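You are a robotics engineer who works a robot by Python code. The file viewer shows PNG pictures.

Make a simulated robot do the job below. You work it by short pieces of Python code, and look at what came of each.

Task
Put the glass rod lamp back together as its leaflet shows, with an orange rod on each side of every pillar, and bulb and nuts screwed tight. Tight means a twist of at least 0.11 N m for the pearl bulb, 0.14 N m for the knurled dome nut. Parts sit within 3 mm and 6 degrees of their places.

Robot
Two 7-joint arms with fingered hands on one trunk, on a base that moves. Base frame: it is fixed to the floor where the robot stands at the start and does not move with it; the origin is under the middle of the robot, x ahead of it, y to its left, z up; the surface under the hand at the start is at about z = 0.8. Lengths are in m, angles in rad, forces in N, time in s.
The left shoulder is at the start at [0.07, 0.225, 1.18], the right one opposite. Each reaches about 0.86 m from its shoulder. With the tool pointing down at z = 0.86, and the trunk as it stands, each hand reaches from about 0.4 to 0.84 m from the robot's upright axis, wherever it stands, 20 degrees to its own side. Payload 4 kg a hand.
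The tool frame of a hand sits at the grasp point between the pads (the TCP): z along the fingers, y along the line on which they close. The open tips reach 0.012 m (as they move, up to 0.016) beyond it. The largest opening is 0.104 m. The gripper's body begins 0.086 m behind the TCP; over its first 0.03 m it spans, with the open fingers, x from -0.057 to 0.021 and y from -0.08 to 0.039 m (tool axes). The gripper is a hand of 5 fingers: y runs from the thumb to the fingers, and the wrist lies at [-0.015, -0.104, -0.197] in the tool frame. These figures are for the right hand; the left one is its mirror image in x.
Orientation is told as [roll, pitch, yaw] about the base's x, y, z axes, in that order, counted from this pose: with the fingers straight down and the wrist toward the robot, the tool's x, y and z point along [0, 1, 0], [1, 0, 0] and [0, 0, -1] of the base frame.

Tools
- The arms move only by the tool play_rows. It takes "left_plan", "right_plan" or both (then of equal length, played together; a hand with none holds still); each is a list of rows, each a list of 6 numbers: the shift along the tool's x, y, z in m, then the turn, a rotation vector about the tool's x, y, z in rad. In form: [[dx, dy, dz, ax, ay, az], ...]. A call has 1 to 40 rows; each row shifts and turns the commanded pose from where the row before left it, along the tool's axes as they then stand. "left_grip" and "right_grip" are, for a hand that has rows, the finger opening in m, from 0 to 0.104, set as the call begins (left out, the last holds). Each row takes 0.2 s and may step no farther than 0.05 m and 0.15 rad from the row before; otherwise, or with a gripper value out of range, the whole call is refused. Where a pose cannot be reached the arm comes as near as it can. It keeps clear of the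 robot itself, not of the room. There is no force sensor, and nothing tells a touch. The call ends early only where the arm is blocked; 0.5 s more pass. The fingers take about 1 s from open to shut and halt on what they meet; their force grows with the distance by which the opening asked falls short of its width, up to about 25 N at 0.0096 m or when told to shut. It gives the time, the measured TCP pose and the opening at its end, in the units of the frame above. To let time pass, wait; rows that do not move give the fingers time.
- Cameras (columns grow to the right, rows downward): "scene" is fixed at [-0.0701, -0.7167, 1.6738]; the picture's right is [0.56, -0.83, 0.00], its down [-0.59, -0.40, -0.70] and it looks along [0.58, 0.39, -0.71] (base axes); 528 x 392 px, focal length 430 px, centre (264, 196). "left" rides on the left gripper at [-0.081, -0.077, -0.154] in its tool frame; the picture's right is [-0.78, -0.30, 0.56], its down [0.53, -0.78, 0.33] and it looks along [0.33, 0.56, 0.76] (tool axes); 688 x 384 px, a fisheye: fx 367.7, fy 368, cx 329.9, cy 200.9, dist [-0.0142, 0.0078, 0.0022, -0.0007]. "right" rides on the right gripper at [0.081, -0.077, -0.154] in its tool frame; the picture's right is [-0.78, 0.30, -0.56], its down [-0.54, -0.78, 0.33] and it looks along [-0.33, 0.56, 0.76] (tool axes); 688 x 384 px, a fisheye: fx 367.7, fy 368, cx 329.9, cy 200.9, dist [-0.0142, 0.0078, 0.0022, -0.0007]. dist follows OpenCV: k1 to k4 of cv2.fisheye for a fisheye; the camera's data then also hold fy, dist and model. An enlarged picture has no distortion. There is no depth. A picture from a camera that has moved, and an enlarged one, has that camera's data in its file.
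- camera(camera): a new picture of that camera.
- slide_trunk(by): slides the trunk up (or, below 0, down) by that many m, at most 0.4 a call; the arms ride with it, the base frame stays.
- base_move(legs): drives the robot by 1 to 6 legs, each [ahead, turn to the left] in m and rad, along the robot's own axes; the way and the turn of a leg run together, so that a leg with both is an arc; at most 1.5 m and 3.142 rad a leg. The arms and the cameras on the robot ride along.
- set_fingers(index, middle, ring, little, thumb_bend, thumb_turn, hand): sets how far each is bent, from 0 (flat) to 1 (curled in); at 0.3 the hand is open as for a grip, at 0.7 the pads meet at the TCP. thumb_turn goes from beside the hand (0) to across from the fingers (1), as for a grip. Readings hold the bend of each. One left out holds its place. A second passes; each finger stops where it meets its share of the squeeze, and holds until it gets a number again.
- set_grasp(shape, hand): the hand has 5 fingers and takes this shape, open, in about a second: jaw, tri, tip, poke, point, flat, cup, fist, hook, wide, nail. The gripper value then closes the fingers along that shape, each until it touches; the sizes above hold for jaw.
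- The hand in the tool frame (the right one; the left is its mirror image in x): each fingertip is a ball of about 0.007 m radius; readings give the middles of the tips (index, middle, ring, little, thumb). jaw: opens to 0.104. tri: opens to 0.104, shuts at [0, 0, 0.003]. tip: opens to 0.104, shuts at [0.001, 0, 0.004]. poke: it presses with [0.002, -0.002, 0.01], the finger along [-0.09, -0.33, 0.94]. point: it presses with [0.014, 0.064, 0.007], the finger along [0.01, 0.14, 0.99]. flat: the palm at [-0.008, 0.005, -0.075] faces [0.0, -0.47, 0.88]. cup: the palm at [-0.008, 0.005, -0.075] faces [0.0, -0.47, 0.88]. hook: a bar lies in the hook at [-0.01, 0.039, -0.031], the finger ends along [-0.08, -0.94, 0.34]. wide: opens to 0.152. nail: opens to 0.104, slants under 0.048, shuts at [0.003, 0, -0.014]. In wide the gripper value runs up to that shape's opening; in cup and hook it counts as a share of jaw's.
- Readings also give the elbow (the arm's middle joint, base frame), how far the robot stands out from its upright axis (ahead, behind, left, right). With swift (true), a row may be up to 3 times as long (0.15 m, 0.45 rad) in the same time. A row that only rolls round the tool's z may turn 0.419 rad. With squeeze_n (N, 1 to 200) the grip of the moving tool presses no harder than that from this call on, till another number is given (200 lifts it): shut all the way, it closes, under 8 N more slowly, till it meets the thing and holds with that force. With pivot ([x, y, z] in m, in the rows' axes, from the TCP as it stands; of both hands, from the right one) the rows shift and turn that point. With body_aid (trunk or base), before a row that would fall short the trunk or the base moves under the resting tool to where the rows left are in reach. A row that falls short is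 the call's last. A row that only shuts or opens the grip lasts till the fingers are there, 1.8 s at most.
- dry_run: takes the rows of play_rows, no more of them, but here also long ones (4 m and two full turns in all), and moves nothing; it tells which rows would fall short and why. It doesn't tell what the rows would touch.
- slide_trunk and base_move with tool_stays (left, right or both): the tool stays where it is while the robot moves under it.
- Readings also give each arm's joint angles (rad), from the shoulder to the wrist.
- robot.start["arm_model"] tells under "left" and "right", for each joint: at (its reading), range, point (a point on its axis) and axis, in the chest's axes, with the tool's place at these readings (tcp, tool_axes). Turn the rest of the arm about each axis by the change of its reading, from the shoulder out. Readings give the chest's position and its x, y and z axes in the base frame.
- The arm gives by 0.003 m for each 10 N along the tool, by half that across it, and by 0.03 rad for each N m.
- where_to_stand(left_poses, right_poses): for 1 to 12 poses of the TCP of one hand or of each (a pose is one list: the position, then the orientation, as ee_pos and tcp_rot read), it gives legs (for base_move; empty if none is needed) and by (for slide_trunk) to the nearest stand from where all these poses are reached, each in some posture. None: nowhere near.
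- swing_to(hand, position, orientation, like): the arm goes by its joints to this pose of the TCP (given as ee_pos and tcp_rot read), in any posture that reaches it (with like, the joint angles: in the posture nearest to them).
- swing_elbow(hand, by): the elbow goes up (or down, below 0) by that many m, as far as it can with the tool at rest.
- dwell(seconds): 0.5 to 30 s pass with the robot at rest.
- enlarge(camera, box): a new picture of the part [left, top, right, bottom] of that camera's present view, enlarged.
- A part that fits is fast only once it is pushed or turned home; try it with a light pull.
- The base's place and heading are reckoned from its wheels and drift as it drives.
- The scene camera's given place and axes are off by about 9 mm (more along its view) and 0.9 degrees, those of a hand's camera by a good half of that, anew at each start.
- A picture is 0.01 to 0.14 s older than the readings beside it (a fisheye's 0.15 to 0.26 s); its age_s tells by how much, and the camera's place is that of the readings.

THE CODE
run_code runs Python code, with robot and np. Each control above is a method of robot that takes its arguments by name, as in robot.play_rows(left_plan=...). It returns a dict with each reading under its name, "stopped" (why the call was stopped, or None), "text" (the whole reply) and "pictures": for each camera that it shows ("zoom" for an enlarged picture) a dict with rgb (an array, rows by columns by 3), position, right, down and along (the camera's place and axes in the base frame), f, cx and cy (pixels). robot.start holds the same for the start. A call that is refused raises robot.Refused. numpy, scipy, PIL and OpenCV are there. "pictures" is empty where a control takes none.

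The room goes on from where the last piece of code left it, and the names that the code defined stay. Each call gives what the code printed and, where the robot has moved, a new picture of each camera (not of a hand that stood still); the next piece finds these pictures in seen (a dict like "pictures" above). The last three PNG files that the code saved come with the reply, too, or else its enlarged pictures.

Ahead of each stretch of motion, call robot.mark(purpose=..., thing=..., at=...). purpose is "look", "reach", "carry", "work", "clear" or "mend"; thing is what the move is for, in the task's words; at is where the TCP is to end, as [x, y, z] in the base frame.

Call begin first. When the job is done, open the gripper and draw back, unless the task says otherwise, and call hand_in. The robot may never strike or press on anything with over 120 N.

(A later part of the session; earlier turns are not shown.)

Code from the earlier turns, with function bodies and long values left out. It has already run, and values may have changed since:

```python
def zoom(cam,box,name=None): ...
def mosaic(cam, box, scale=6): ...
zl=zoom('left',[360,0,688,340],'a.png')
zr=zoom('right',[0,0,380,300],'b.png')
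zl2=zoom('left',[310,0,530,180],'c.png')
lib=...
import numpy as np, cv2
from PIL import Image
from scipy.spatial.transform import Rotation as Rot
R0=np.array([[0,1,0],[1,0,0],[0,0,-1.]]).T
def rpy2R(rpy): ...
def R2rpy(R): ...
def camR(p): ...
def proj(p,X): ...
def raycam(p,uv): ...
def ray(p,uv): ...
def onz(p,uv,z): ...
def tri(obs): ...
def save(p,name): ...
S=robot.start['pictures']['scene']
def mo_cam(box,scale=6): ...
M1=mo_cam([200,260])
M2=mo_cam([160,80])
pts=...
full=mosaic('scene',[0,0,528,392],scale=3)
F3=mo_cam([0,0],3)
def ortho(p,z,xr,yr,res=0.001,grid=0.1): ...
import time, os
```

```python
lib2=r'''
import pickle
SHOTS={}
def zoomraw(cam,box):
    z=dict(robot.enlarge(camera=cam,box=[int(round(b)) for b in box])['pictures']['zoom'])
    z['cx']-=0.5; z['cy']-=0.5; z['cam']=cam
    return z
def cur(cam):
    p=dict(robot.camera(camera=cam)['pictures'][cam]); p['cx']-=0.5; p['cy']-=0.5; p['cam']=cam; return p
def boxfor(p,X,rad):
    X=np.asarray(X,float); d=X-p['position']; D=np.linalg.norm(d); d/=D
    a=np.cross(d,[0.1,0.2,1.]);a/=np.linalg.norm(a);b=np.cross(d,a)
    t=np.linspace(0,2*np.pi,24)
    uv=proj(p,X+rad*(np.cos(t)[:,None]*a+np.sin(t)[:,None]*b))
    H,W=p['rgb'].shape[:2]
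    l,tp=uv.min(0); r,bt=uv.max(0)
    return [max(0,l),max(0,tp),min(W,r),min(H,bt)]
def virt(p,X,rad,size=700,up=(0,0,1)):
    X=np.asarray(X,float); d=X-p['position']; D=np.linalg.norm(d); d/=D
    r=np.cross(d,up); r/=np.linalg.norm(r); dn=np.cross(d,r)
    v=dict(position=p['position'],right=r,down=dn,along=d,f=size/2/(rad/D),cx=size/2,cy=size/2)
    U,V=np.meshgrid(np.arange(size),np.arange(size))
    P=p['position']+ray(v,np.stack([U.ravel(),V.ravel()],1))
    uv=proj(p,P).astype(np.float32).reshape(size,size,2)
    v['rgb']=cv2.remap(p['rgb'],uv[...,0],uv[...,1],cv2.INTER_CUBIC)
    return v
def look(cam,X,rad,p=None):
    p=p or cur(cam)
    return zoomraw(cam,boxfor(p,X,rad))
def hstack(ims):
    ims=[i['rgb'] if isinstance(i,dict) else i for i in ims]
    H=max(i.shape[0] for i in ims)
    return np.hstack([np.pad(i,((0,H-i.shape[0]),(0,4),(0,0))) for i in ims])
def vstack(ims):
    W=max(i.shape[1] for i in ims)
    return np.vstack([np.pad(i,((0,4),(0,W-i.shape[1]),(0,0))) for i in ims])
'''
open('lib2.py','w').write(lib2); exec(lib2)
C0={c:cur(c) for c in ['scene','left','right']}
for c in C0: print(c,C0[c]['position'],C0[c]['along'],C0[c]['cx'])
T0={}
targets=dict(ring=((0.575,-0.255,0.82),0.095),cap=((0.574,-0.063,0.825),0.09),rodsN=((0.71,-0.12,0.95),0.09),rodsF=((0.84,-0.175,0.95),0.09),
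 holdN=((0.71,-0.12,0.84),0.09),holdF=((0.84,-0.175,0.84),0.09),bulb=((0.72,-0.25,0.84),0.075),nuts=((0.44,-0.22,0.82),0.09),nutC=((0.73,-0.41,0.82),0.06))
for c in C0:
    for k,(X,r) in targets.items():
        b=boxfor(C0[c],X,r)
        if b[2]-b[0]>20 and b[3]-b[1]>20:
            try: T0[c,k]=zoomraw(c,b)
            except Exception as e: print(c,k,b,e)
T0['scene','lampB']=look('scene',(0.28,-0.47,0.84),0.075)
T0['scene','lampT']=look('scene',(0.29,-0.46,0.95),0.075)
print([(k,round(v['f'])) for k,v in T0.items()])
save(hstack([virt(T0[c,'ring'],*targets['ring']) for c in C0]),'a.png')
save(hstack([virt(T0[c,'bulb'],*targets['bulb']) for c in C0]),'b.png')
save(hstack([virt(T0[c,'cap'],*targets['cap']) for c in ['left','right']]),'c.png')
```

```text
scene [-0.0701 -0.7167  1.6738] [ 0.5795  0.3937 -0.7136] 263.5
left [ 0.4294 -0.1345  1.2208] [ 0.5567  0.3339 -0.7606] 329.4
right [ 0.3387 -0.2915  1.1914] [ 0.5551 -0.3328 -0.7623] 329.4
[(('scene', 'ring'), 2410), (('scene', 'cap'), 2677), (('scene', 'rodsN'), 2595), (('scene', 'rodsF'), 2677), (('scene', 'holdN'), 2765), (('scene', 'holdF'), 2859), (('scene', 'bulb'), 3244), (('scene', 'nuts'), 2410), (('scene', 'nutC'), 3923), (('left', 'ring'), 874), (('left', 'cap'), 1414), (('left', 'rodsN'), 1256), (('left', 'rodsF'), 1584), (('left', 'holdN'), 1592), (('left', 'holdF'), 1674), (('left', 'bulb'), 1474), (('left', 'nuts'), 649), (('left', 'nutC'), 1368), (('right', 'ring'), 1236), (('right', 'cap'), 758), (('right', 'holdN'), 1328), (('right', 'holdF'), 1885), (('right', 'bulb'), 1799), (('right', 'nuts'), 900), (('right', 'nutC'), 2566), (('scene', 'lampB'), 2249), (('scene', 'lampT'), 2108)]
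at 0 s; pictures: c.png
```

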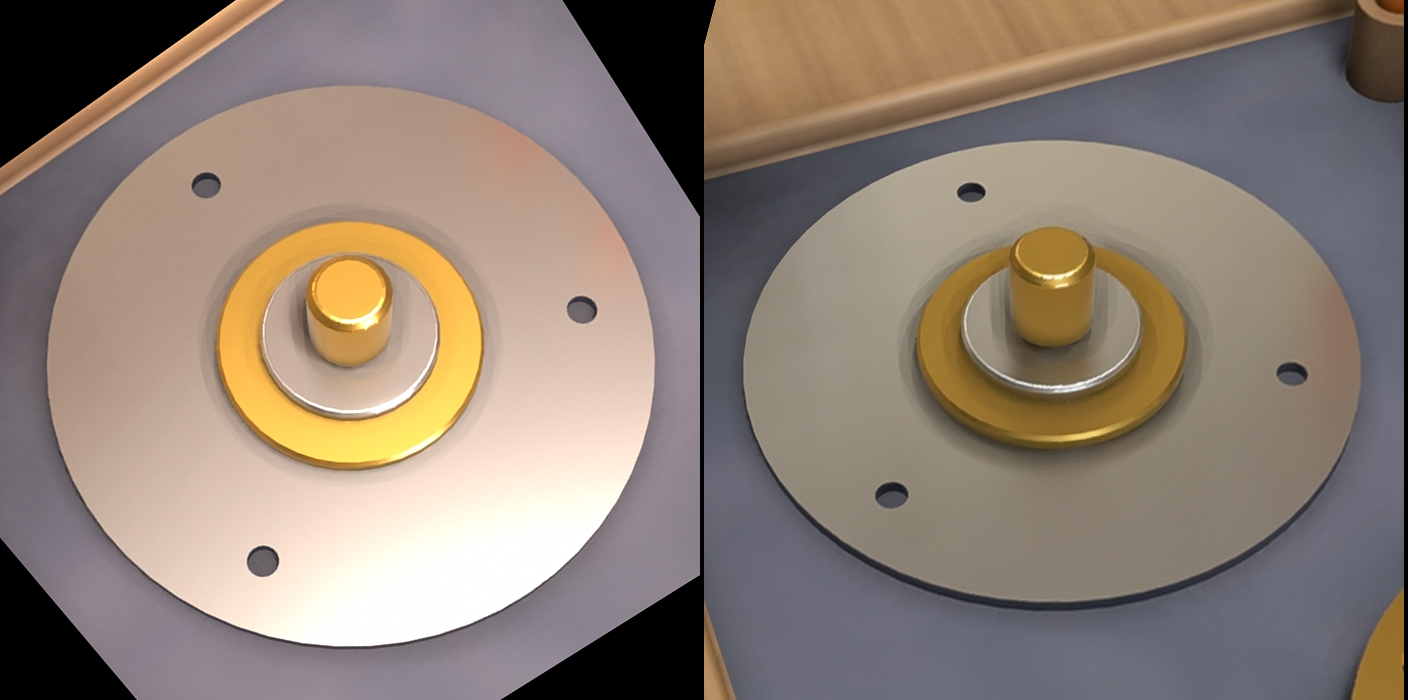

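View /workdir/runs/start0/a.png

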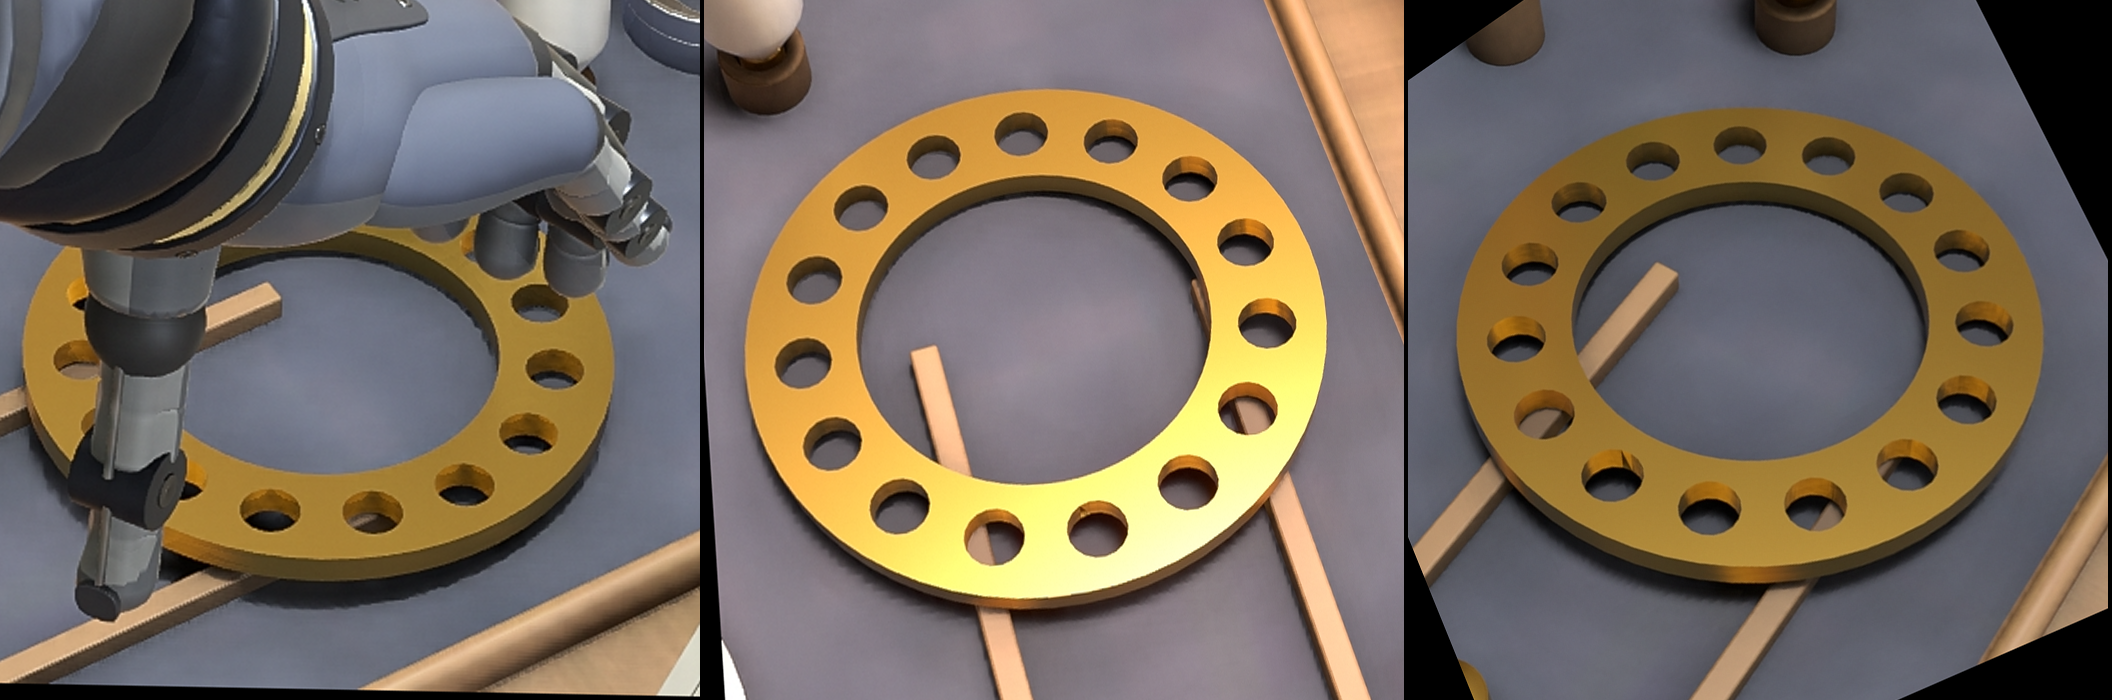

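View /workdir/runs/start0/b.png

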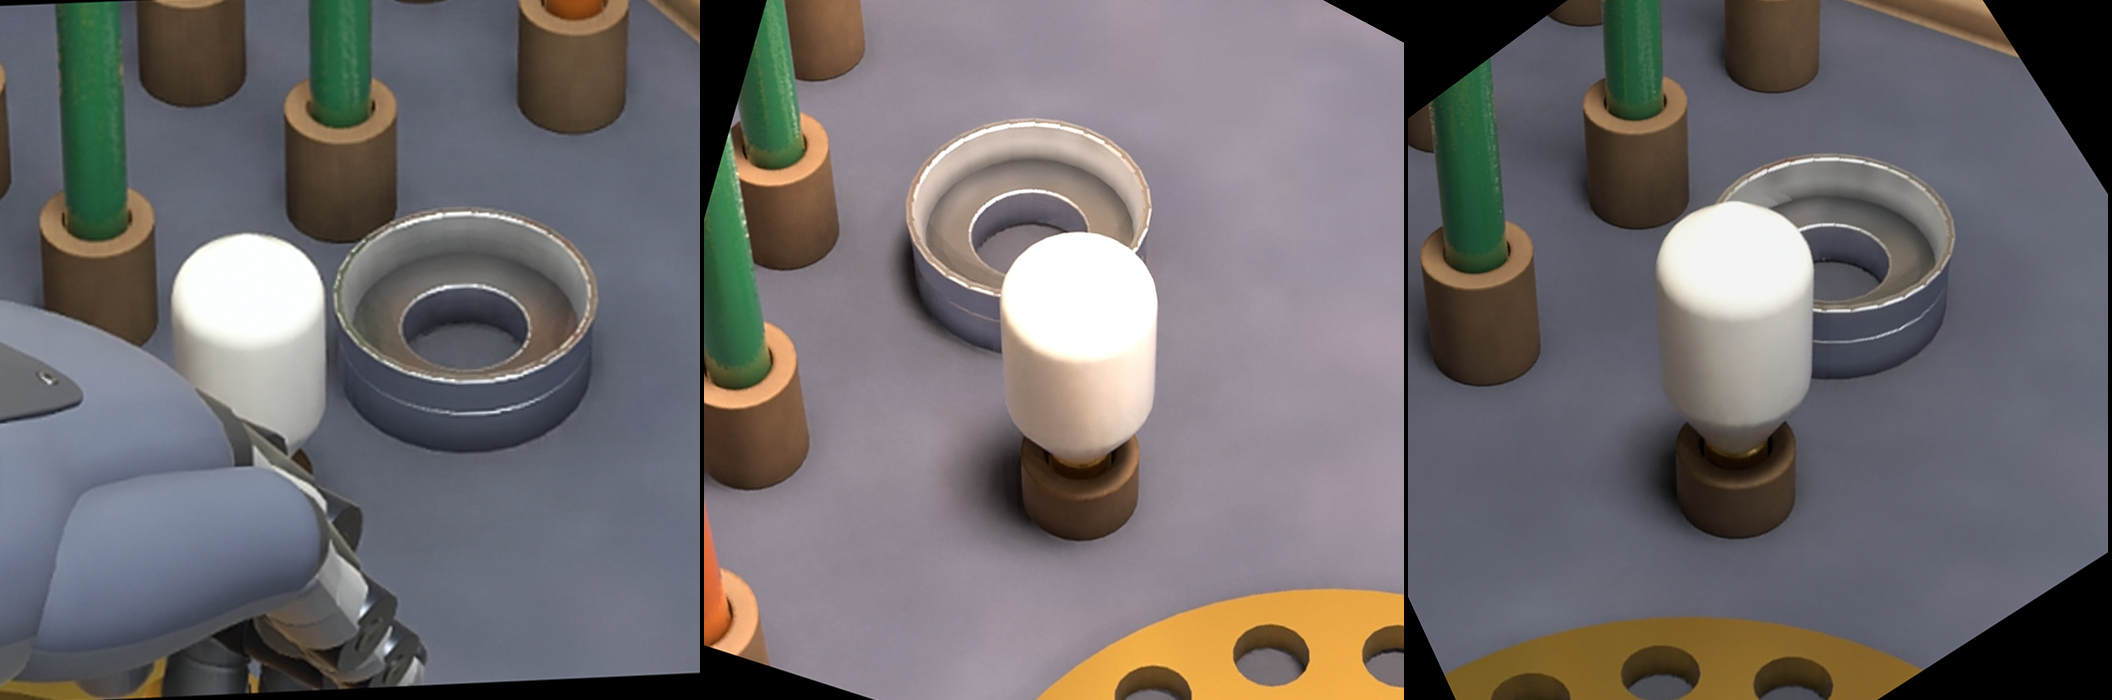

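```python
lib3=r'''
from scipy.ndimage import map_coordinates, gaussian_filter
EZ=np.array([0,0,1.])
def rv2R(v): return cv2.Rodrigues(np.asarray(v,float).reshape(3,1))[0]
def Rz(a): return np.array([[np.cos(a),-np.sin(a),0],[np.sin(a),np.cos(a),0],[0,0,1.]])
def withpose(p,R,t):
    q=dict(p); q['right'],q['down'],q['along']=R.T; q['position']=t; q['_R']=R; return q
_camR0=camR if not hasattr(camR,'w') else camR.w
def camR(p):
    if '_R' not in p: p['_R']=_camR0(p)
    return p['_R']
camR.w=_camR0
def corr(p,d):
    R=camR(p); return withpose(p,R@rv2R(d[3:]),p['position']+R@d[:3])
def circ(C,r,n=40,R=None,a0=0,a1=2*np.pi):
    t=a0+(a1-a0)*(np.arange(n)+0.5)/n
    P=np.stack([np.cos(t),np.sin(t),0*t],1); T=np.stack([-np.sin(t),np.cos(t),0*t],1)
    if R is not None: P=P@R.T; T=T@R.T
    return np.asarray(C)+r*P,T
def arc(C,r,o,side,n=20,half=1.4,R=None):
    d=np.asarray(o)-C
    if R is not None: d=R.T@d
    a=np.arctan2(d[1],d[0])+(np.pi if side=='far' else 0)
    return circ(C,r,n,R,a-half,a+half)
def sil(P0,P1,r,o,n=10,sides=(1,-1)):
    P0=np.asarray(P0,float);P1=np.asarray(P1,float)
    ax=(P1-P0)/np.linalg.norm(P1-P0); v=o-P0; v=v-ax*(v@ax); D=np.linalg.norm(v); v=v/D; w=np.cross(ax,v)
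    c=r/D; s=np.sqrt(1-c*c); L=P0+(P1-P0)*((np.arange(n)+0.5)/n)[:,None]
    return np.vstack([L+r*(c*v+sg*s*w) for sg in sides]),np.tile(ax,(n*len(sides),1))
def seg(P0,P1,n=10):
    P0=np.asarray(P0,float);P1=np.asarray(P1,float)
    return P0+(P1-P0)*((np.arange(n)+0.5)/n)[:,None],np.tile((P1-P0)/np.linalg.norm(P1-P0),(n,1))
def cat(L): return np.vstack([a for a,b in L]),np.vstack([b for a,b in L])
def hidden(X,o,cyls):
    h=np.zeros(len(X),bool); d=o-X
    for (x,y,r,z0,z1) in cyls:
        f=X[:,:2]-[x,y]; a=(d[:,:2]**2).sum(1); b=(f*d[:,:2]).sum(1); c=(f**2).sum(1)-r*r
        disc=b*b-a*c; ok=disc>0; sq=np.sqrt(np.maximum(disc,0))
        t0=np.maximum((-b-sq)/a,0); t1=np.minimum((-b+sq)/a,1)
        ta=(z0-X[:,2])/d[:,2]; tb=(z1-X[:,2])/d[:,2]
        lo=np.maximum(t0,np.minimum(ta,tb)); hi=np.minimum(t1,np.maximum(ta,tb))
        h|=ok&((hi-lo)*np.linalg.norm(d,axis=1)>0.001)&(hi*np.linalg.norm(d,axis=1)>0.005)
    return h
def blur(p):
    if '_g' not in p: p['_g']=cv2.GaussianBlur(p['rgb'],(0,0),0.8)
    return p['_g']
def edges(p,g,X,T,srch,thr=3.0):
    uv=proj(p,X); t=proj(p,X+1e-4*T)-uv; t/=np.linalg.norm(t,axis=1,keepdims=True)+1e-12
    nrm=np.stack([t[:,1],-t[:,0]],1)
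    k=int(np.ceil(srch*2))+2; s=np.arange(-k,k+1)*0.5
    H,W=g.shape[:2]; prof=0
    for o in (-1.5,0,1.5):
        Q=(uv[:,None]+nrm[:,None]*s[None,:,None]+o*t[:,None]).astype(np.float32)
        x=Q[...,0];y=Q[...,1]
        prof=prof+np.stack([map_coordinates(g[...,c],[y,x],order=1,output=np.float32,mode='nearest') for c in range(3)],-1)/3
    G=np.linalg.norm(prof[:,2:]-prof[:,:-2],axis=2); s2=s[1:-1]
    pk=np.zeros_like(G,bool); pk[:,1:-1]=(G[:,1:-1]>=G[:,:-2])&(G[:,1:-1]>G[:,2:])
    sc=np.where(pk,np.sqrt(G)*np.exp(-0.5*(s2/(0.7*srch))**2),0)*(G>thr)
    i=np.clip(sc.argmax(1),1,len(s2)-2); ii=np.arange(len(i))
    a,b,c=G[ii,i-1],G[ii,i],G[ii,i+1]
    off=s2[i]+0.5*np.clip(0.5*(a-c)/np.minimum(a-2*b+c,-1e-6),-1,1)
    m=srch+3
    ok=(sc.max(1)>0)&(uv[:,0]>m)&(uv[:,0]<W-m)&(uv[:,1]>m)&(uv[:,1]<H-m)&(((X-p['position'])@camR(p))[:,2]>0)
    return uv+nrm*off[:,None],nrm,ok
class Item:
    def __init__(s,pic,camf,curve,deps,mask=None,w=1.0): s.pic,s.camf,s.curve,s.deps,s.mask,s.w=pic,camf,curve,set(deps),mask,w
    def assoc(s,P,smm):
        c=s.camf(P,s.pic); X,T=s.curve(P,c['position'])
        D=np.median((X-c['position'])@camR(c)); s.ppm=c['f']/D/1000
        s.m,s.n,s.ok=edges(c,blur(s.pic),X,T,max(2.0,smm*s.ppm))
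        if s.mask: s.ok&=s.mask(P,X,c)
    def res(s,P):
        c=s.camf(P,s.pic); X,T=s.curve(P,c['position'])
        return ((proj(c,X[s.ok])-s.m[s.ok])*s.n[s.ok]).sum(1) if s.ok.any() else np.zeros(0)
class Pt:
    def __init__(s,pic,camf,pt,uv,deps,w=1.0): s.pic,s.camf,s.pt,s.uv,s.deps,s.w=pic,camf,pt,np.atleast_2d(np.asarray(uv,float)),set(deps),w
    def assoc(s,P,smm): pass
    def res(s,P): return (proj(s.camf(P,s.pic),s.pt(P))-s.uv).ravel()
class Prior:
    def __init__(s,f,deps): s.res,s.deps,s.w=f,set(deps),None
    def assoc(s,P,smm): pass
def solve(P,items,free,sched=(2,1,0.6,0.4),it=3,c=1.0,verbose=False):
    idx={};n=0
    for k in free: P[k]=np.array(P[k],float).ravel(); idx[k]=n; n+=P[k].size
    items=[i for i in items if i.deps&set(free)]
    for smm in sched:
        for I in items: I.assoc(P,smm)
        for _ in range(it):
            H=np.eye(n)*1e-3; g=np.zeros(n); allr=[]
            for I in items:
                r=I.res(P)
                if not len(r): continue
                cols=[];J=[]
                for k in I.deps:
                    if k in idx:
                        for j in range(P[k].size):
                            v=P[k][j]; P[k][j]=v+1e-6; J.append((I.res(P)-r)/1e-6); P[k][j]=v; cols.append(idx[k]+j)
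                J=np.array(J).T
                if I.w is None: w=np.ones(len(r))
                else:
                    cc=max(c,0.35*smm*I.ppm) if isinstance(I,Item) else max(c,3*smm)
                    w=I.w/(1+(r/cc)**2); allr.append(r)
                H[np.ix_(cols,cols)]+=J.T@(J*w[:,None]); g[cols]+=J.T@(w*r)
            dx=-np.linalg.solve(H,g)
            for k in free: P[k]=P[k]+dx[idx[k]:idx[k]+P[k].size]
        ar=np.concatenate(allr) if allr else np.zeros(1)
        if verbose: print('srch',smm,'n',len(ar),'med',np.median(abs(ar)).round(3))
    sd=np.sqrt(np.diag(np.linalg.inv(H)))
    return {k:sd[idx[k]:idx[k]+P[k].size] for k in free},np.median(abs(ar))
def overlay(P,items,pic,sc=1):
    im=cv2.resize(pic['rgb'],None,fx=sc,fy=sc,interpolation=cv2.INTER_CUBIC) if sc!=1 else pic['rgb'].copy()
    for I in items:
        if getattr(I,'pic',None) is pic:
            c=I.camf(P,pic)
            if isinstance(I,Item):
                X,T=I.curve(P,c['position']); uv=proj(c,X); ok=getattr(I,'ok',np.ones(len(X),bool))
                good=np.zeros(len(X),bool)
                if hasattr(I,'m'): good=ok&(abs(((uv-I.m)*I.n).sum(1))<1.5)
            else: uv=proj(c,I.pt(P)); ok=good=np.ones(len(uv),bool)
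            for u,o,gd in zip(uv,ok,good):
                if np.all(abs(u)<5000): cv2.circle(im,tuple(int(v) for v in np.round(((u+0.5)*sc-0.5)*16)),18,(0,255,0) if gd else ((255,0,0) if o else (0,120,255)),-1,cv2.LINE_AA,4)
    return im
'''
open('lib3.py','w').write(lib3); exec(lib3)
# first: point BA with the hand-picked points, for a start value
P={'scene0':np.zeros(6),'left':np.zeros(6),'right':np.zeros(6)}
def cam0(P,p): return corr(p,P[{'scene':'scene0'}.get(p['cam'],p['cam'])])
for p,c in [(M1,'scene'),(M2,'scene'),(zl,'left'),(zl2,'left'),(zr,'right')]: p['cam']=c; p.pop('_R',None)
def dep0(p): return {'scene':'scene0'}.get(p['cam'],p['cam'])
items=[]
for k,o in pts.items():
    P['pt_'+k]=tri(o)[0]
    for p,uv in o: items.append(Pt(p,cam0,lambda P,k=k:P['pt_'+k],uv,['pt_'+k,dep0(p)],w=0.3))
pri=[Prior(lambda P:P['scene0']/np.r_[[0.006]*3,[0.009]*3],['scene0']),Prior(lambda P:P['left']/np.r_[[0.003]*3,[0.005]*3],['left']),Prior(lambda P:P['right']/np.r_[[0.003]*3,[0.005]*3],['right'])]
print(solve(P,items+pri,list(P),sched=(10,3,1),verbose=True)[1])
for k in P: print(k,P[k])
```

```text
srch 10 n 94 med 0.178
srch 3 n 94 med 0.179
srch 1 n 94 med 0.187
0.18712230539500752
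scene0 [ 0.0048 -0.0027  0.003   0.0007  0.0085  0.0041]
left [-0.003   0.002  -0.0008  0.0028 -0.0039  0.0034]
right [ 0.0011  0.0022  0.0018 -0.0021  0.0015 -0.0049]
pt_o00 [ 0.7384 -0.0473  0.9507]
pt_o01 [ 0.7153 -0.1008  0.9498]
pt_o02 [ 0.691  -0.1559  0.9495]
pt_g10 [ 0.8001 -0.0736  0.9497]
pt_g12 [ 0.7516 -0.1831  0.9499]
pt_o30 [ 0.9215 -0.1282  0.9498]
pt_o32 [ 0.8722 -0.2379  0.9506]
pt_nutA [ 0.4645 -0.1987  0.8185]
pt_nutB [ 0.4429 -0.2828  0.821 ]
pt_nutC [ 0.741  -0.4189  0.8189]
pt_bat1 [ 0.4395 -0.152   0.8065]
pt_bat1e [ 0.6032 -0.2273  0.8079]
pt_bat2 [ 0.4054 -0.2277  0.8077]
pt_knob [ 0.5839 -0.0545  0.8411]
pt_ch1 [0.611  0.0047 0.8039]
pt_ch2 [ 0.6226 -0.1066  0.8032]
pt_ch3 [ 0.5207 -0.0593  0.8023]
pt_tray [ 0.3605 -0.2713  0.807 ]
at 0 s; pictures: none, as the robot has not moved
```

```python
# ring
def ringR(v): return rv2R([v[3],v[4],0])@Rz(v[5])
def ring_curve(key):
    def f(P,o):
        v=P[key]; R=ringR(v); Ro,Ri,rh,Rc,th=P['ringd']; C=v[:3]
        L=[circ(C,Ro,90,R),circ(C,Ri,60,R),arc(C-th*R[:,2],Ro,o,'near',30,1.1,R),arc(C-th*R[:,2],Ri,o,'far',20,1.1,R)]
        for i in range(15):
            a=i*2*np.pi/15; L.append(circ(C+Rc*R@[np.cos(a),np.sin(a),0],rh,14,R))
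        return cat(L)
    return f
vs={c:virt(T0[c,'ring'],*targets['ring']) for c in C0}
def v2z(c,k,uv,tg=None):
    v=virt(T0[c,k],*targets[k],size=10); v['f']*=70; v['cx']=v['cy']=350
    return proj(T0[c,k],v['position']+ray(v,uv))
hl=[(994,535),(1098,527),(1188,481),(1248,408),(1267,322),(1245,241),(1190,177),(1111,140),(1021,133),(934,157),(861,207),(814,278),(803,362),(832,443),(900,505)]
hr=[(1544,412),(1612,474),(1709,506),(1815,503),(1907,464),(1966,398),(1984,323),(1962,250),(1906,192),(1828,155),(1740,145),(1653,160),(1579,201),(1530,263),(1516,338)]
hl=v2z('left','ring',np.array(hl)-[704,0]); hr=v2z('right','ring',np.array(hr)-[1408,0])
Hs=np.array([tri([(cam0(P,T0['left','ring']),a),(cam0(P,T0['right','ring']),b)])[0] for a,b in zip(hl,hr)])
print(Hs); c=Hs.mean(0); print(c,np.linalg.norm(Hs-c,axis=1).mean())
n=np.linalg.svd(Hs-c)[2][2]; n*=np.sign(n[2]); print(n)
P['ring']=np.r_[c,-n[1],n[0],np.arctan2(Hs[0,1]-c[1],Hs[0,0]-c[0])]
P['ringd']=np.array([0.081,0.049,0.008,0.065,0.006])
IT={}
IT['ring']=[Item(T0[c,'ring'],cam0,ring_curve('ring'),['ring','ringd',dep0(T0[c,'ring'])]) for c in C0]
def smask(P,X,c):
    v=vs['scene']; uv=proj(v,c['position']*0+T0['scene','ring']['position']+ray(T0['scene','ring'],proj(c,X)))
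    return (uv[:,0]>215)&(uv[:,1]>300)
IT['ring'][0].mask=smask
print(solve(P,IT['ring']+items+pri,[k for k in P],sched=(1.5,1,0.6),verbose=True)[1])
print(P['ring'],P['ringd'])
save(hstack([overlay(P,IT['ring'],T0[c,'ring']) for c in C0]),'a.png')
```

```text
[[ 0.5454 -0.2059  0.8178]
 [ 0.5293 -0.2277  0.8192]
 [ 0.5237 -0.254   0.8198]
 [ 0.5292 -0.2804  0.8191]
 [ 0.5451 -0.3025  0.8175]
 [ 0.5685 -0.316   0.8157]
 [ 0.5951 -0.3191  0.8135]
 [ 0.6208 -0.3109  0.8111]
 [ 0.6408 -0.2927  0.8092]
 [ 0.6513 -0.2679  0.8087]
 [ 0.6518 -0.2411  0.8079]
 [ 0.641  -0.2164  0.809 ]
 [ 0.6209 -0.1981  0.8107]
 [ 0.5954 -0.1896  0.8127]
 [ 0.5684 -0.1924  0.8155]]
[ 0.5884 -0.2543  0.8138] 0.06497590742519327
[0.0893 0.0025 0.996 ]
srch 1.5 n 983 med 0.655
srch 1 n 1073 med 0.428
srch 0.6 n 1069 med 0.184
0.18419996154244814
[ 0.5856 -0.2543  0.8191 -0.0113  0.0866  2.2993] [ 0.0801  0.049   0.0078  0.0642 -0.0001]
at 0 s; pictures: a.png
```

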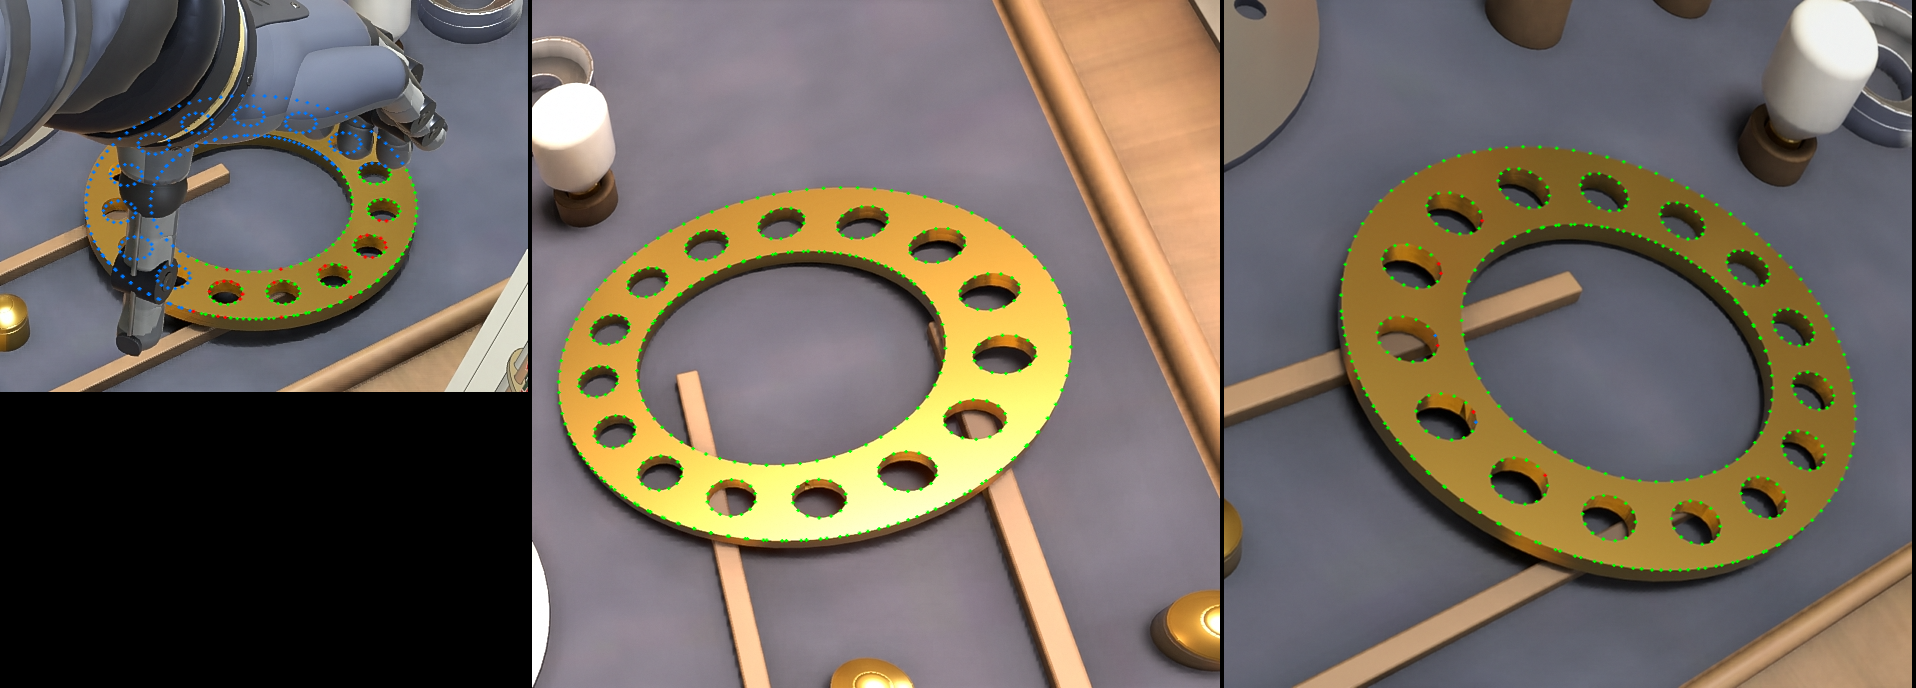

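```python
for k in ['scene0','left','right']: print(k,P[k])
P['ringd'][4]=0.007
# level constraints on picked points
rodk=['pt_'+k for k in ['o00','o01','o02','g10','g12','o30','o32']]
P['zrod']=np.array([0.95]);P['zcap']=np.array([0.803])
lev=[Prior(lambda P,k=k:(P[k][2:]-P['zrod'])/0.0004,[k,'zrod']) for k in rodk]
lev+=[Prior(lambda P,k=k:(P[k][2:]-P['zcap'])/0.0003,[k,'zcap']) for k in ['pt_ch1','pt_ch2','pt_ch3']]
# lamp by picked points (M1)
def lampP(P,i,z,key='lamp'):
    v=P[key]; a=v[2]+i*2*np.pi/15; R=P['ringd'][3]
    return np.array([v[0]+R*np.cos(a),v[1]+R*np.sin(a),z])
P['lamp']=np.array([0.285,-0.47,-0.4]); P['lz']=np.array([0.83,0.89,0.95,0.965,0.85])
sock={1:(465,304),2:(397,280),3:(322,283),4:(256,311),6:(179,429),7:(184,501),8:(223,567),9:(288,610),11:(447,606),12:(509,560),13:(544,491),14:(547,420)}
LI=[Pt(M1,cam0,lambda P,i=i:lampP(P,i,P['lz'][0]),uv,['lamp','lz','ringd','scene0'],w=0.5) for i,uv in sock.items()]
for j,d in [(1,{0:(526,250),5:(193,256),10:(366,530)}),(2,{0:(534,124),5:(179,134),10:(364,414)}),(3,{0:(535,93),5:(176,102),10:(362,383)})]:
    LI+=[Pt(M1,cam0,lambda P,i=i,j=j:lampP(P,i,P['lz'][j]),uv,['lamp','lz','ringd','scene0'],w=0.3) for i,uv in d.items()]
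LI+=[Pt(M1,cam0,lambda P:np.r_[P['lamp'][:2],P['lz'][4]],(363,407),['lamp','lz','scene0'],w=0.3)]
print(solve(P,LI,['lamp','lz'],sched=(30,10,3,1))[1],P['lamp'],P['lz'])
print(solve(P,IT['ring']+items+pri+lev+LI,[k for k in P],sched=(0.8,0.6,0.4),verbose=True)[1])
for k in P: print(k,P[k])
print(np.concatenate([I.res(P) for I in LI]).round(1))
```

```text
scene0 [ 0.0127 -0.0016  0.0029  0.0036  0.0013  0.0162]
left [-0.0017  0.0023 -0.0019  0.0051 -0.0037  0.0031]
right [-0.001   0.0003  0.0009 -0.0037  0.0067 -0.0068]
0.6616143008191671 [ 0.2847 -0.4785 -0.4381] [0.8382 0.908  0.9821 0.9997 0.8634]
srch 0.8 n 1112 med 0.237
srch 0.6 n 1111 med 0.134
srch 0.4 n 1111 med 0.094
0.09440938489107582
scene0 [ 0.0076 -0.0036  0.0022  0.0005  0.006   0.0113]
left [-0.0021  0.0017 -0.0017  0.0028 -0.0078  0.0052]
right [-0.0005  0.0014  0.0019 -0.0016  0.0026 -0.0049]
pt_o00 [ 0.7412 -0.0465  0.9494]
pt_o01 [ 0.7172 -0.1004  0.9494]
pt_o02 [ 0.692  -0.1558  0.9494]
pt_g10 [ 0.8026 -0.0734  0.9494]
pt_g12 [ 0.7533 -0.183   0.9494]
pt_o30 [ 0.9239 -0.1283  0.9494]
pt_o32 [ 0.8744 -0.2384  0.9494]
pt_nutA [ 0.4645 -0.198   0.8206]
pt_nutB [ 0.443  -0.2817  0.8222]
pt_nutC [ 0.7393 -0.4168  0.8208]
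pt_bat1 [ 0.4395 -0.1515  0.8091]
pt_bat1e [ 0.6033 -0.2266  0.8086]
pt_bat2 [ 0.4054 -0.2267  0.8095]
pt_knob [ 0.5837 -0.0539  0.8417]
pt_ch1 [0.6115 0.0059 0.8035]
pt_ch2 [ 0.6227 -0.1057  0.8035]
pt_ch3 [ 0.5205 -0.059   0.8035]
pt_tray [ 0.3603 -0.2699  0.8085]
ring [ 0.5878 -0.2531  0.815  -0.0059  0.0867  2.3008]
ringd [ 0.0809  0.0494  0.0079  0.0647 -0.    ]
zrod [0.9494]
zcap [0.8035]
lamp [ 0.2865 -0.4776 -0.4358]
lz [0.8314 0.9021 0.9773 0.9951 0.857 ]
[ 0.2  0.3 -0.5 -0.8  0.9 -1.9 -0.6 -1.2  0.1  0.2  1.1  0.9  0.2 -0.1  0.   1.3 -0.6  0.9 -0.1 -1.  -0.1  1.1 -0.5 -0.6 -0.8 -0.6  0.3  1.9 -0.3 -0.1 -0.4
  0.7  0.9 -0.5 -0.5 -0.2  0.7 -0.3  0.5 -0.4  0.9  0.9 -0.3  0. ]
at 0 s; pictures: none, as the robot has not moved
```

```python
P['ringd'][4]=0.007
for I in IT['ring']: I.assoc(P,0.8)
save(hstack([overlay(P,IT['ring'],T0[c,'ring']) for c in C0]),'a.png')
print(solve(P,IT['ring'],['ringd'],sched=(0.8,),it=1),P['ringd'])
print(solve(P,IT['ring'],['ringd'],sched=(0.8,),it=1),P['ringd'])
```

```text
({'ringd': array([0.    , 0.    , 0.    , 0.    , 0.0001])}, np.float64(0.10098002105886435)) [0.0808 0.0494 0.0079 0.0648 0.0055]
({'ringd': array([0.    , 0.    , 0.    , 0.    , 0.0002])}, np.float64(0.1611781269295877)) [0.0808 0.0494 0.0079 0.0648 0.0025]
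at 0 s; pictures: a.png
```

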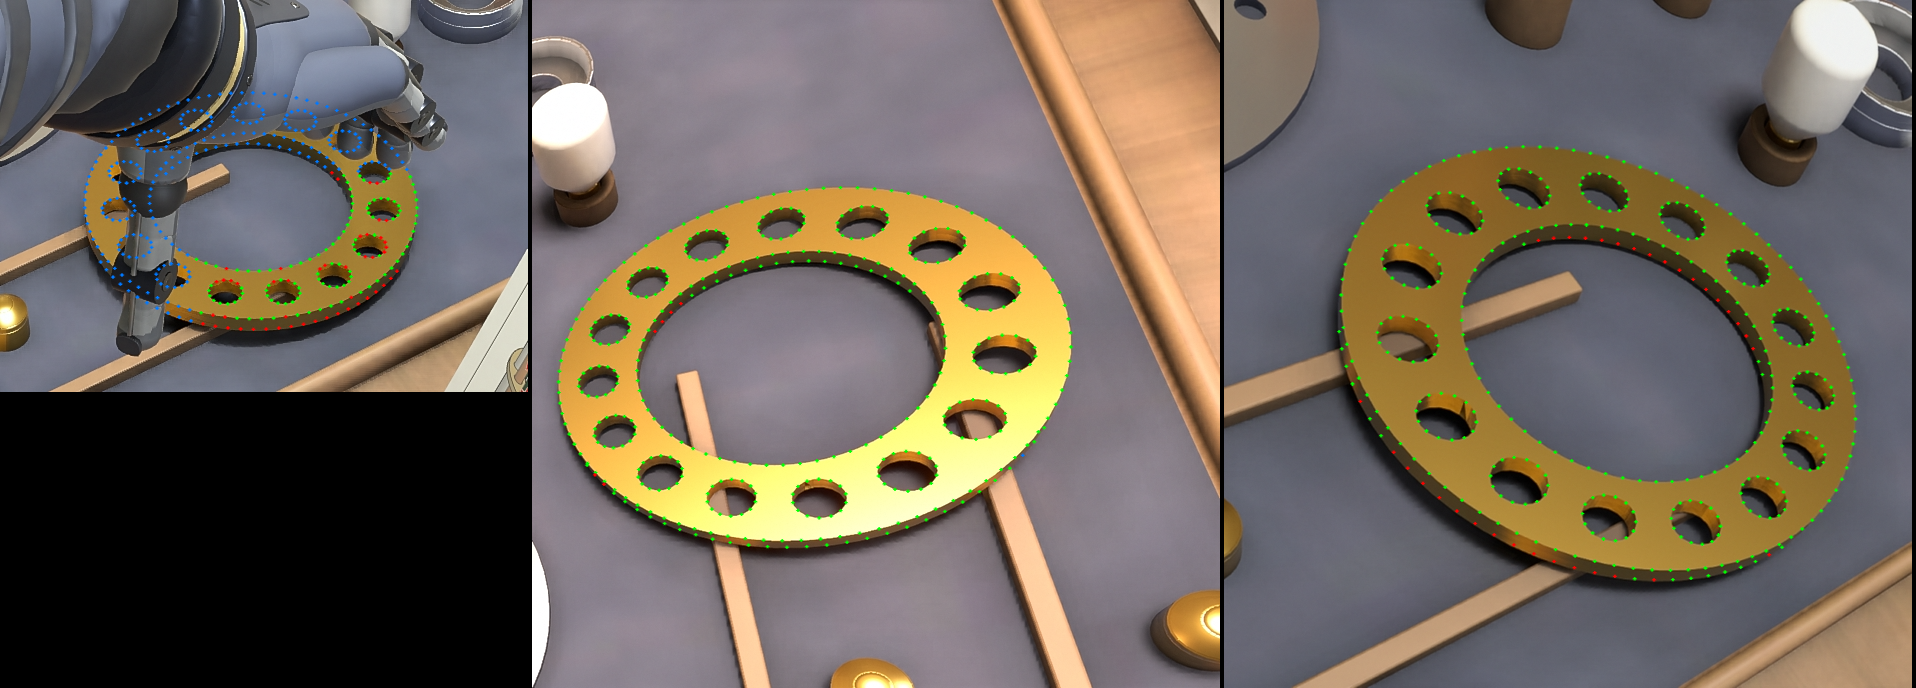

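```python
for th in [0.0055,0.0065]:
  P['ringd'][4]=th
  for I in IT['ring']:
    I.assoc(P,0.8); r=np.full(len(I.ok),np.nan); r[I.ok]=I.res(P)
    P['ringd'][4]+=1e-4; r2=np.full(len(I.ok),np.nan); r2[I.ok]=I.res(P); P['ringd'][4]=th
    print(th,I.ppm.round(2),r[150:200:3].round(1),((r2-r)*10)[150:200:3].round(1))
```

```text
0.0055 59.09 [  nan   nan   nan   nan -21.7  -8.   -8.1  -7.7  -6.9  -5.6   5.5   nan   nan   nan   nan   nan   nan] [ nan  nan  nan  nan -1.5 -1.5 -1.5 -1.4 -1.3 -1.   1.   nan  nan  nan  nan  nan  nan]
0.0055 3.18 [-0.7 -2.2  1.7  2.2  2.4  2.4  2.4  2.2  1.8  1.1 -2.8 -3.2  0.4 -3.1 -2.8 -2.3  0.3] [-0.2 -0.4 -0.6 -0.8 -0.9 -0.9 -0.9 -0.9 -0.8 -0.5  1.2  1.4  1.4  1.3  1.3  1.2  1. ]
0.0055 -13.81 [1.8 nan nan nan nan nan nan nan nan 1.7 nan nan nan nan nan nan nan] [-0.6  nan  nan  nan  nan  nan  nan  nan  nan -0.8  nan  nan  nan  nan  nan  nan  nan]
0.0065 59.09 [  nan   nan   nan   nan -23.1  -9.5  -9.6  -9.1  -8.2  -6.8   6.6   nan   nan   nan   nan   nan   nan] [ nan  nan  nan  nan -1.5 -1.5 -1.5 -1.4 -1.2 -1.   1.   nan  nan  nan  nan  nan  nan]
0.0065 3.18 [-1.   0.4  1.1  1.4  1.5  1.6  1.4  1.3  1.1  1.  -1.7 -1.9 -2.  -1.8 -1.6 -1.2  1.4] [-0.2 -0.4 -0.6 -0.8 -0.9 -0.9 -0.9 -0.9 -0.7 -0.5  1.2  1.3  1.4  1.3  1.3  1.2  1. ]
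0.0065 -13.81 [ 0.9  1.9  2.2  nan  nan  nan  nan  nan  1.9  1.  -1.9  nan  nan  nan  nan  nan  nan] [-0.6 -1.1 -1.4  nan  nan  nan  nan  nan -1.1 -0.8  1.3  nan  nan  nan  nan  nan  nan]
at 0 s; pictures: none, as the robot has not moved
```

```python
lib3=lib3.replace("D=np.median((X-c['position'])@camR(c));","D=np.median(((X-c['position'])@camR(c))[:,2]);")
open('lib3.py','w').write(lib3); exec(lib3)
P['ringd'][4]=0.008
IT['ring']=[Item(T0[c,'ring'],cam0,ring_curve('ring'),['ring','ringd',dep0(T0[c,'ring'])]) for c in C0]; IT['ring'][0].mask=smask
# cap
def cap_curve(key,flat=True):
    def f(P,o):
        v=P[key]; R=Rz(v[3]) if flat else ringR(v); C=v[:3]; Ro,rh,rg,hg,rk,hk=P['capd']; Rc=P['ringd'][3]; z=R[:,2]
        L=[circ(C,Ro,90,R),arc(C+hg*z,rg,o,'far',20,1.6,R),sil(C+z*(hk-0.018),C+z*(hk-0.004),rk,o,6)]
        for i in range(3):
            a=i*2*np.pi/3; L.append(circ(C+Rc*R@[np.cos(a),np.sin(a),0],rh,16,R))
        return cat(L)
    return f
c=(P['pt_ch1']+P['pt_ch2']+P['pt_ch3'])/3
P['cap']=np.r_[c,np.arctan2(*(P['pt_ch1']-c)[1::-1])]; P['capd']=np.array([0.0815,0.004,0.0355,0.004,0.011,0.038])
IT['cap']=[Item(T0[c,'cap'],cam0,cap_curve('cap'),['cap','capd','ringd',c]) for c in ['left','right']]
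solve(P,IT['cap'],['cap','capd'],sched=(2,1,0.5)); print(P['cap'],P['capd'])
# rods: holder grid
def rod_xy(P,i,j):
    g=P['grid']; return g[:2]+Rz(g[2])[:2,:2]@[i*g[3],-j*g[4]]
a=P['pt_o30']-P['pt_o00']; b=P['pt_o02']-P['pt_o00']
P['grid']=np.r_[P['pt_o00'][:2],np.arctan2(a[1],a[0]),np.linalg.norm(a)/3,np.linalg.norm(b)/2]; print(P['grid'])
P['rodd']=np.array([0.0065,0.9494]); P['hold']=np.array([0.0125,0.83,0.80])
for i in range(4):
    for j in range(3): P['rod%d%d'%(i,j)]=np.r_[rod_xy(P,i,j),rod_xy(P,i,j)]
def rod_curve(i,j):
    def f(P,o):
        v=P['rod%d%d'%(i,j)]; r,zt=P['rodd']; A=np.r_[v[2:],0.80]; B=np.r_[v[:2],zt]; u=(B-A)/np.linalg.norm(B-A); h=rod_xy(P,i,j); rh,zh,z0=P['hold']
        return cat([sil(A+u*0.045,B-u*0.004,r,o,14),arc(B-u*0.0005,r-0.0006,o,'far',6,0.9),sil(np.r_[h,z0+0.003],np.r_[h,zh-0.002],rh,o,5),arc(np.r_[h,zh],rh,o,'near',10),arc(np.r_[h,z0],rh,o,'near',10)])
    return f
def traycyl(P,skip=None):
    L=[]
    for i in range(4):
        for j in range(3):
            if (i,j)!=skip:
                h=rod_xy(P,i,j); L+=[(*h,0.008,0.8,0.951),(*h,0.0135,0.8,0.831)]
    return L
IT['rods']=[]
for (c,k),p in T0.items():
    if k in('rodsN','rodsF','holdN','holdF'):
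        for i in range(4):
            for j in range(3):
                if (i<2)==(k[-1]=='N'):
                    IT['rods'].append(Item(p,cam0,rod_curve(i,j),['rod%d%d'%(i,j),'rodd','hold','grid',dep0(p)],mask=lambda P,X,cc,ij=(i,j),c=c:~hidden(X,cc['position'],traycyl(P,ij))&((X[:,2]>0.9)|(c!='scene')|(ij[0]>0))))
rodkeys=['rod%d%d'%(i,j) for i in range(4) for j in range(3)]
rp=[Prior(lambda P,i=i,j=j:(P['rod%d%d'%(i,j)]-np.r_[rod_xy(P,i,j),rod_xy(P,i,j)])/[0.002,0.002,0.0005,0.0005],['rod%d%d'%(i,j),'grid']) for i in range(4) for j in range(3)]
t=time.time()
print(solve(P,IT['rods']+rp,rodkeys+['grid','hold','rodd'],sched=(2,1.5,1),it=2,verbose=True)[1],time.time()-t)
print(P['grid'],P['hold'],P['rodd'])
save(vstack([hstack([overlay(P,IT['rods'],T0['left',k]) for k in ['rodsN','holdF']]+[overlay(P,IT['rods'],T0['scene','holdF'])]),hstack([overlay(P,IT['cap'],T0['right','cap']),overlay(P,IT['rods'],T0['right','holdN']),overlay(P,IT['rods'],T0['scene','rodsF'])])]),'a.png')
```

```text
[ 0.5846 -0.053   0.8035  1.1456] [0.0828 0.0041 0.0354 0.0052 0.011  1.005 ]
[ 0.7412 -0.0465 -0.4207  0.0667  0.0599]
srch 2 n 2396 med 0.431
srch 1.5 n 2391 med 0.333
srch 1 n 2399 med 0.336
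0.33573649311707293 5.63373327255249
[ 0.7422 -0.0456 -0.4252  0.0668  0.0606] [0.0128 0.829  0.7988] [0.0069 0.9496]
at 0 s; pictures: a.png
```

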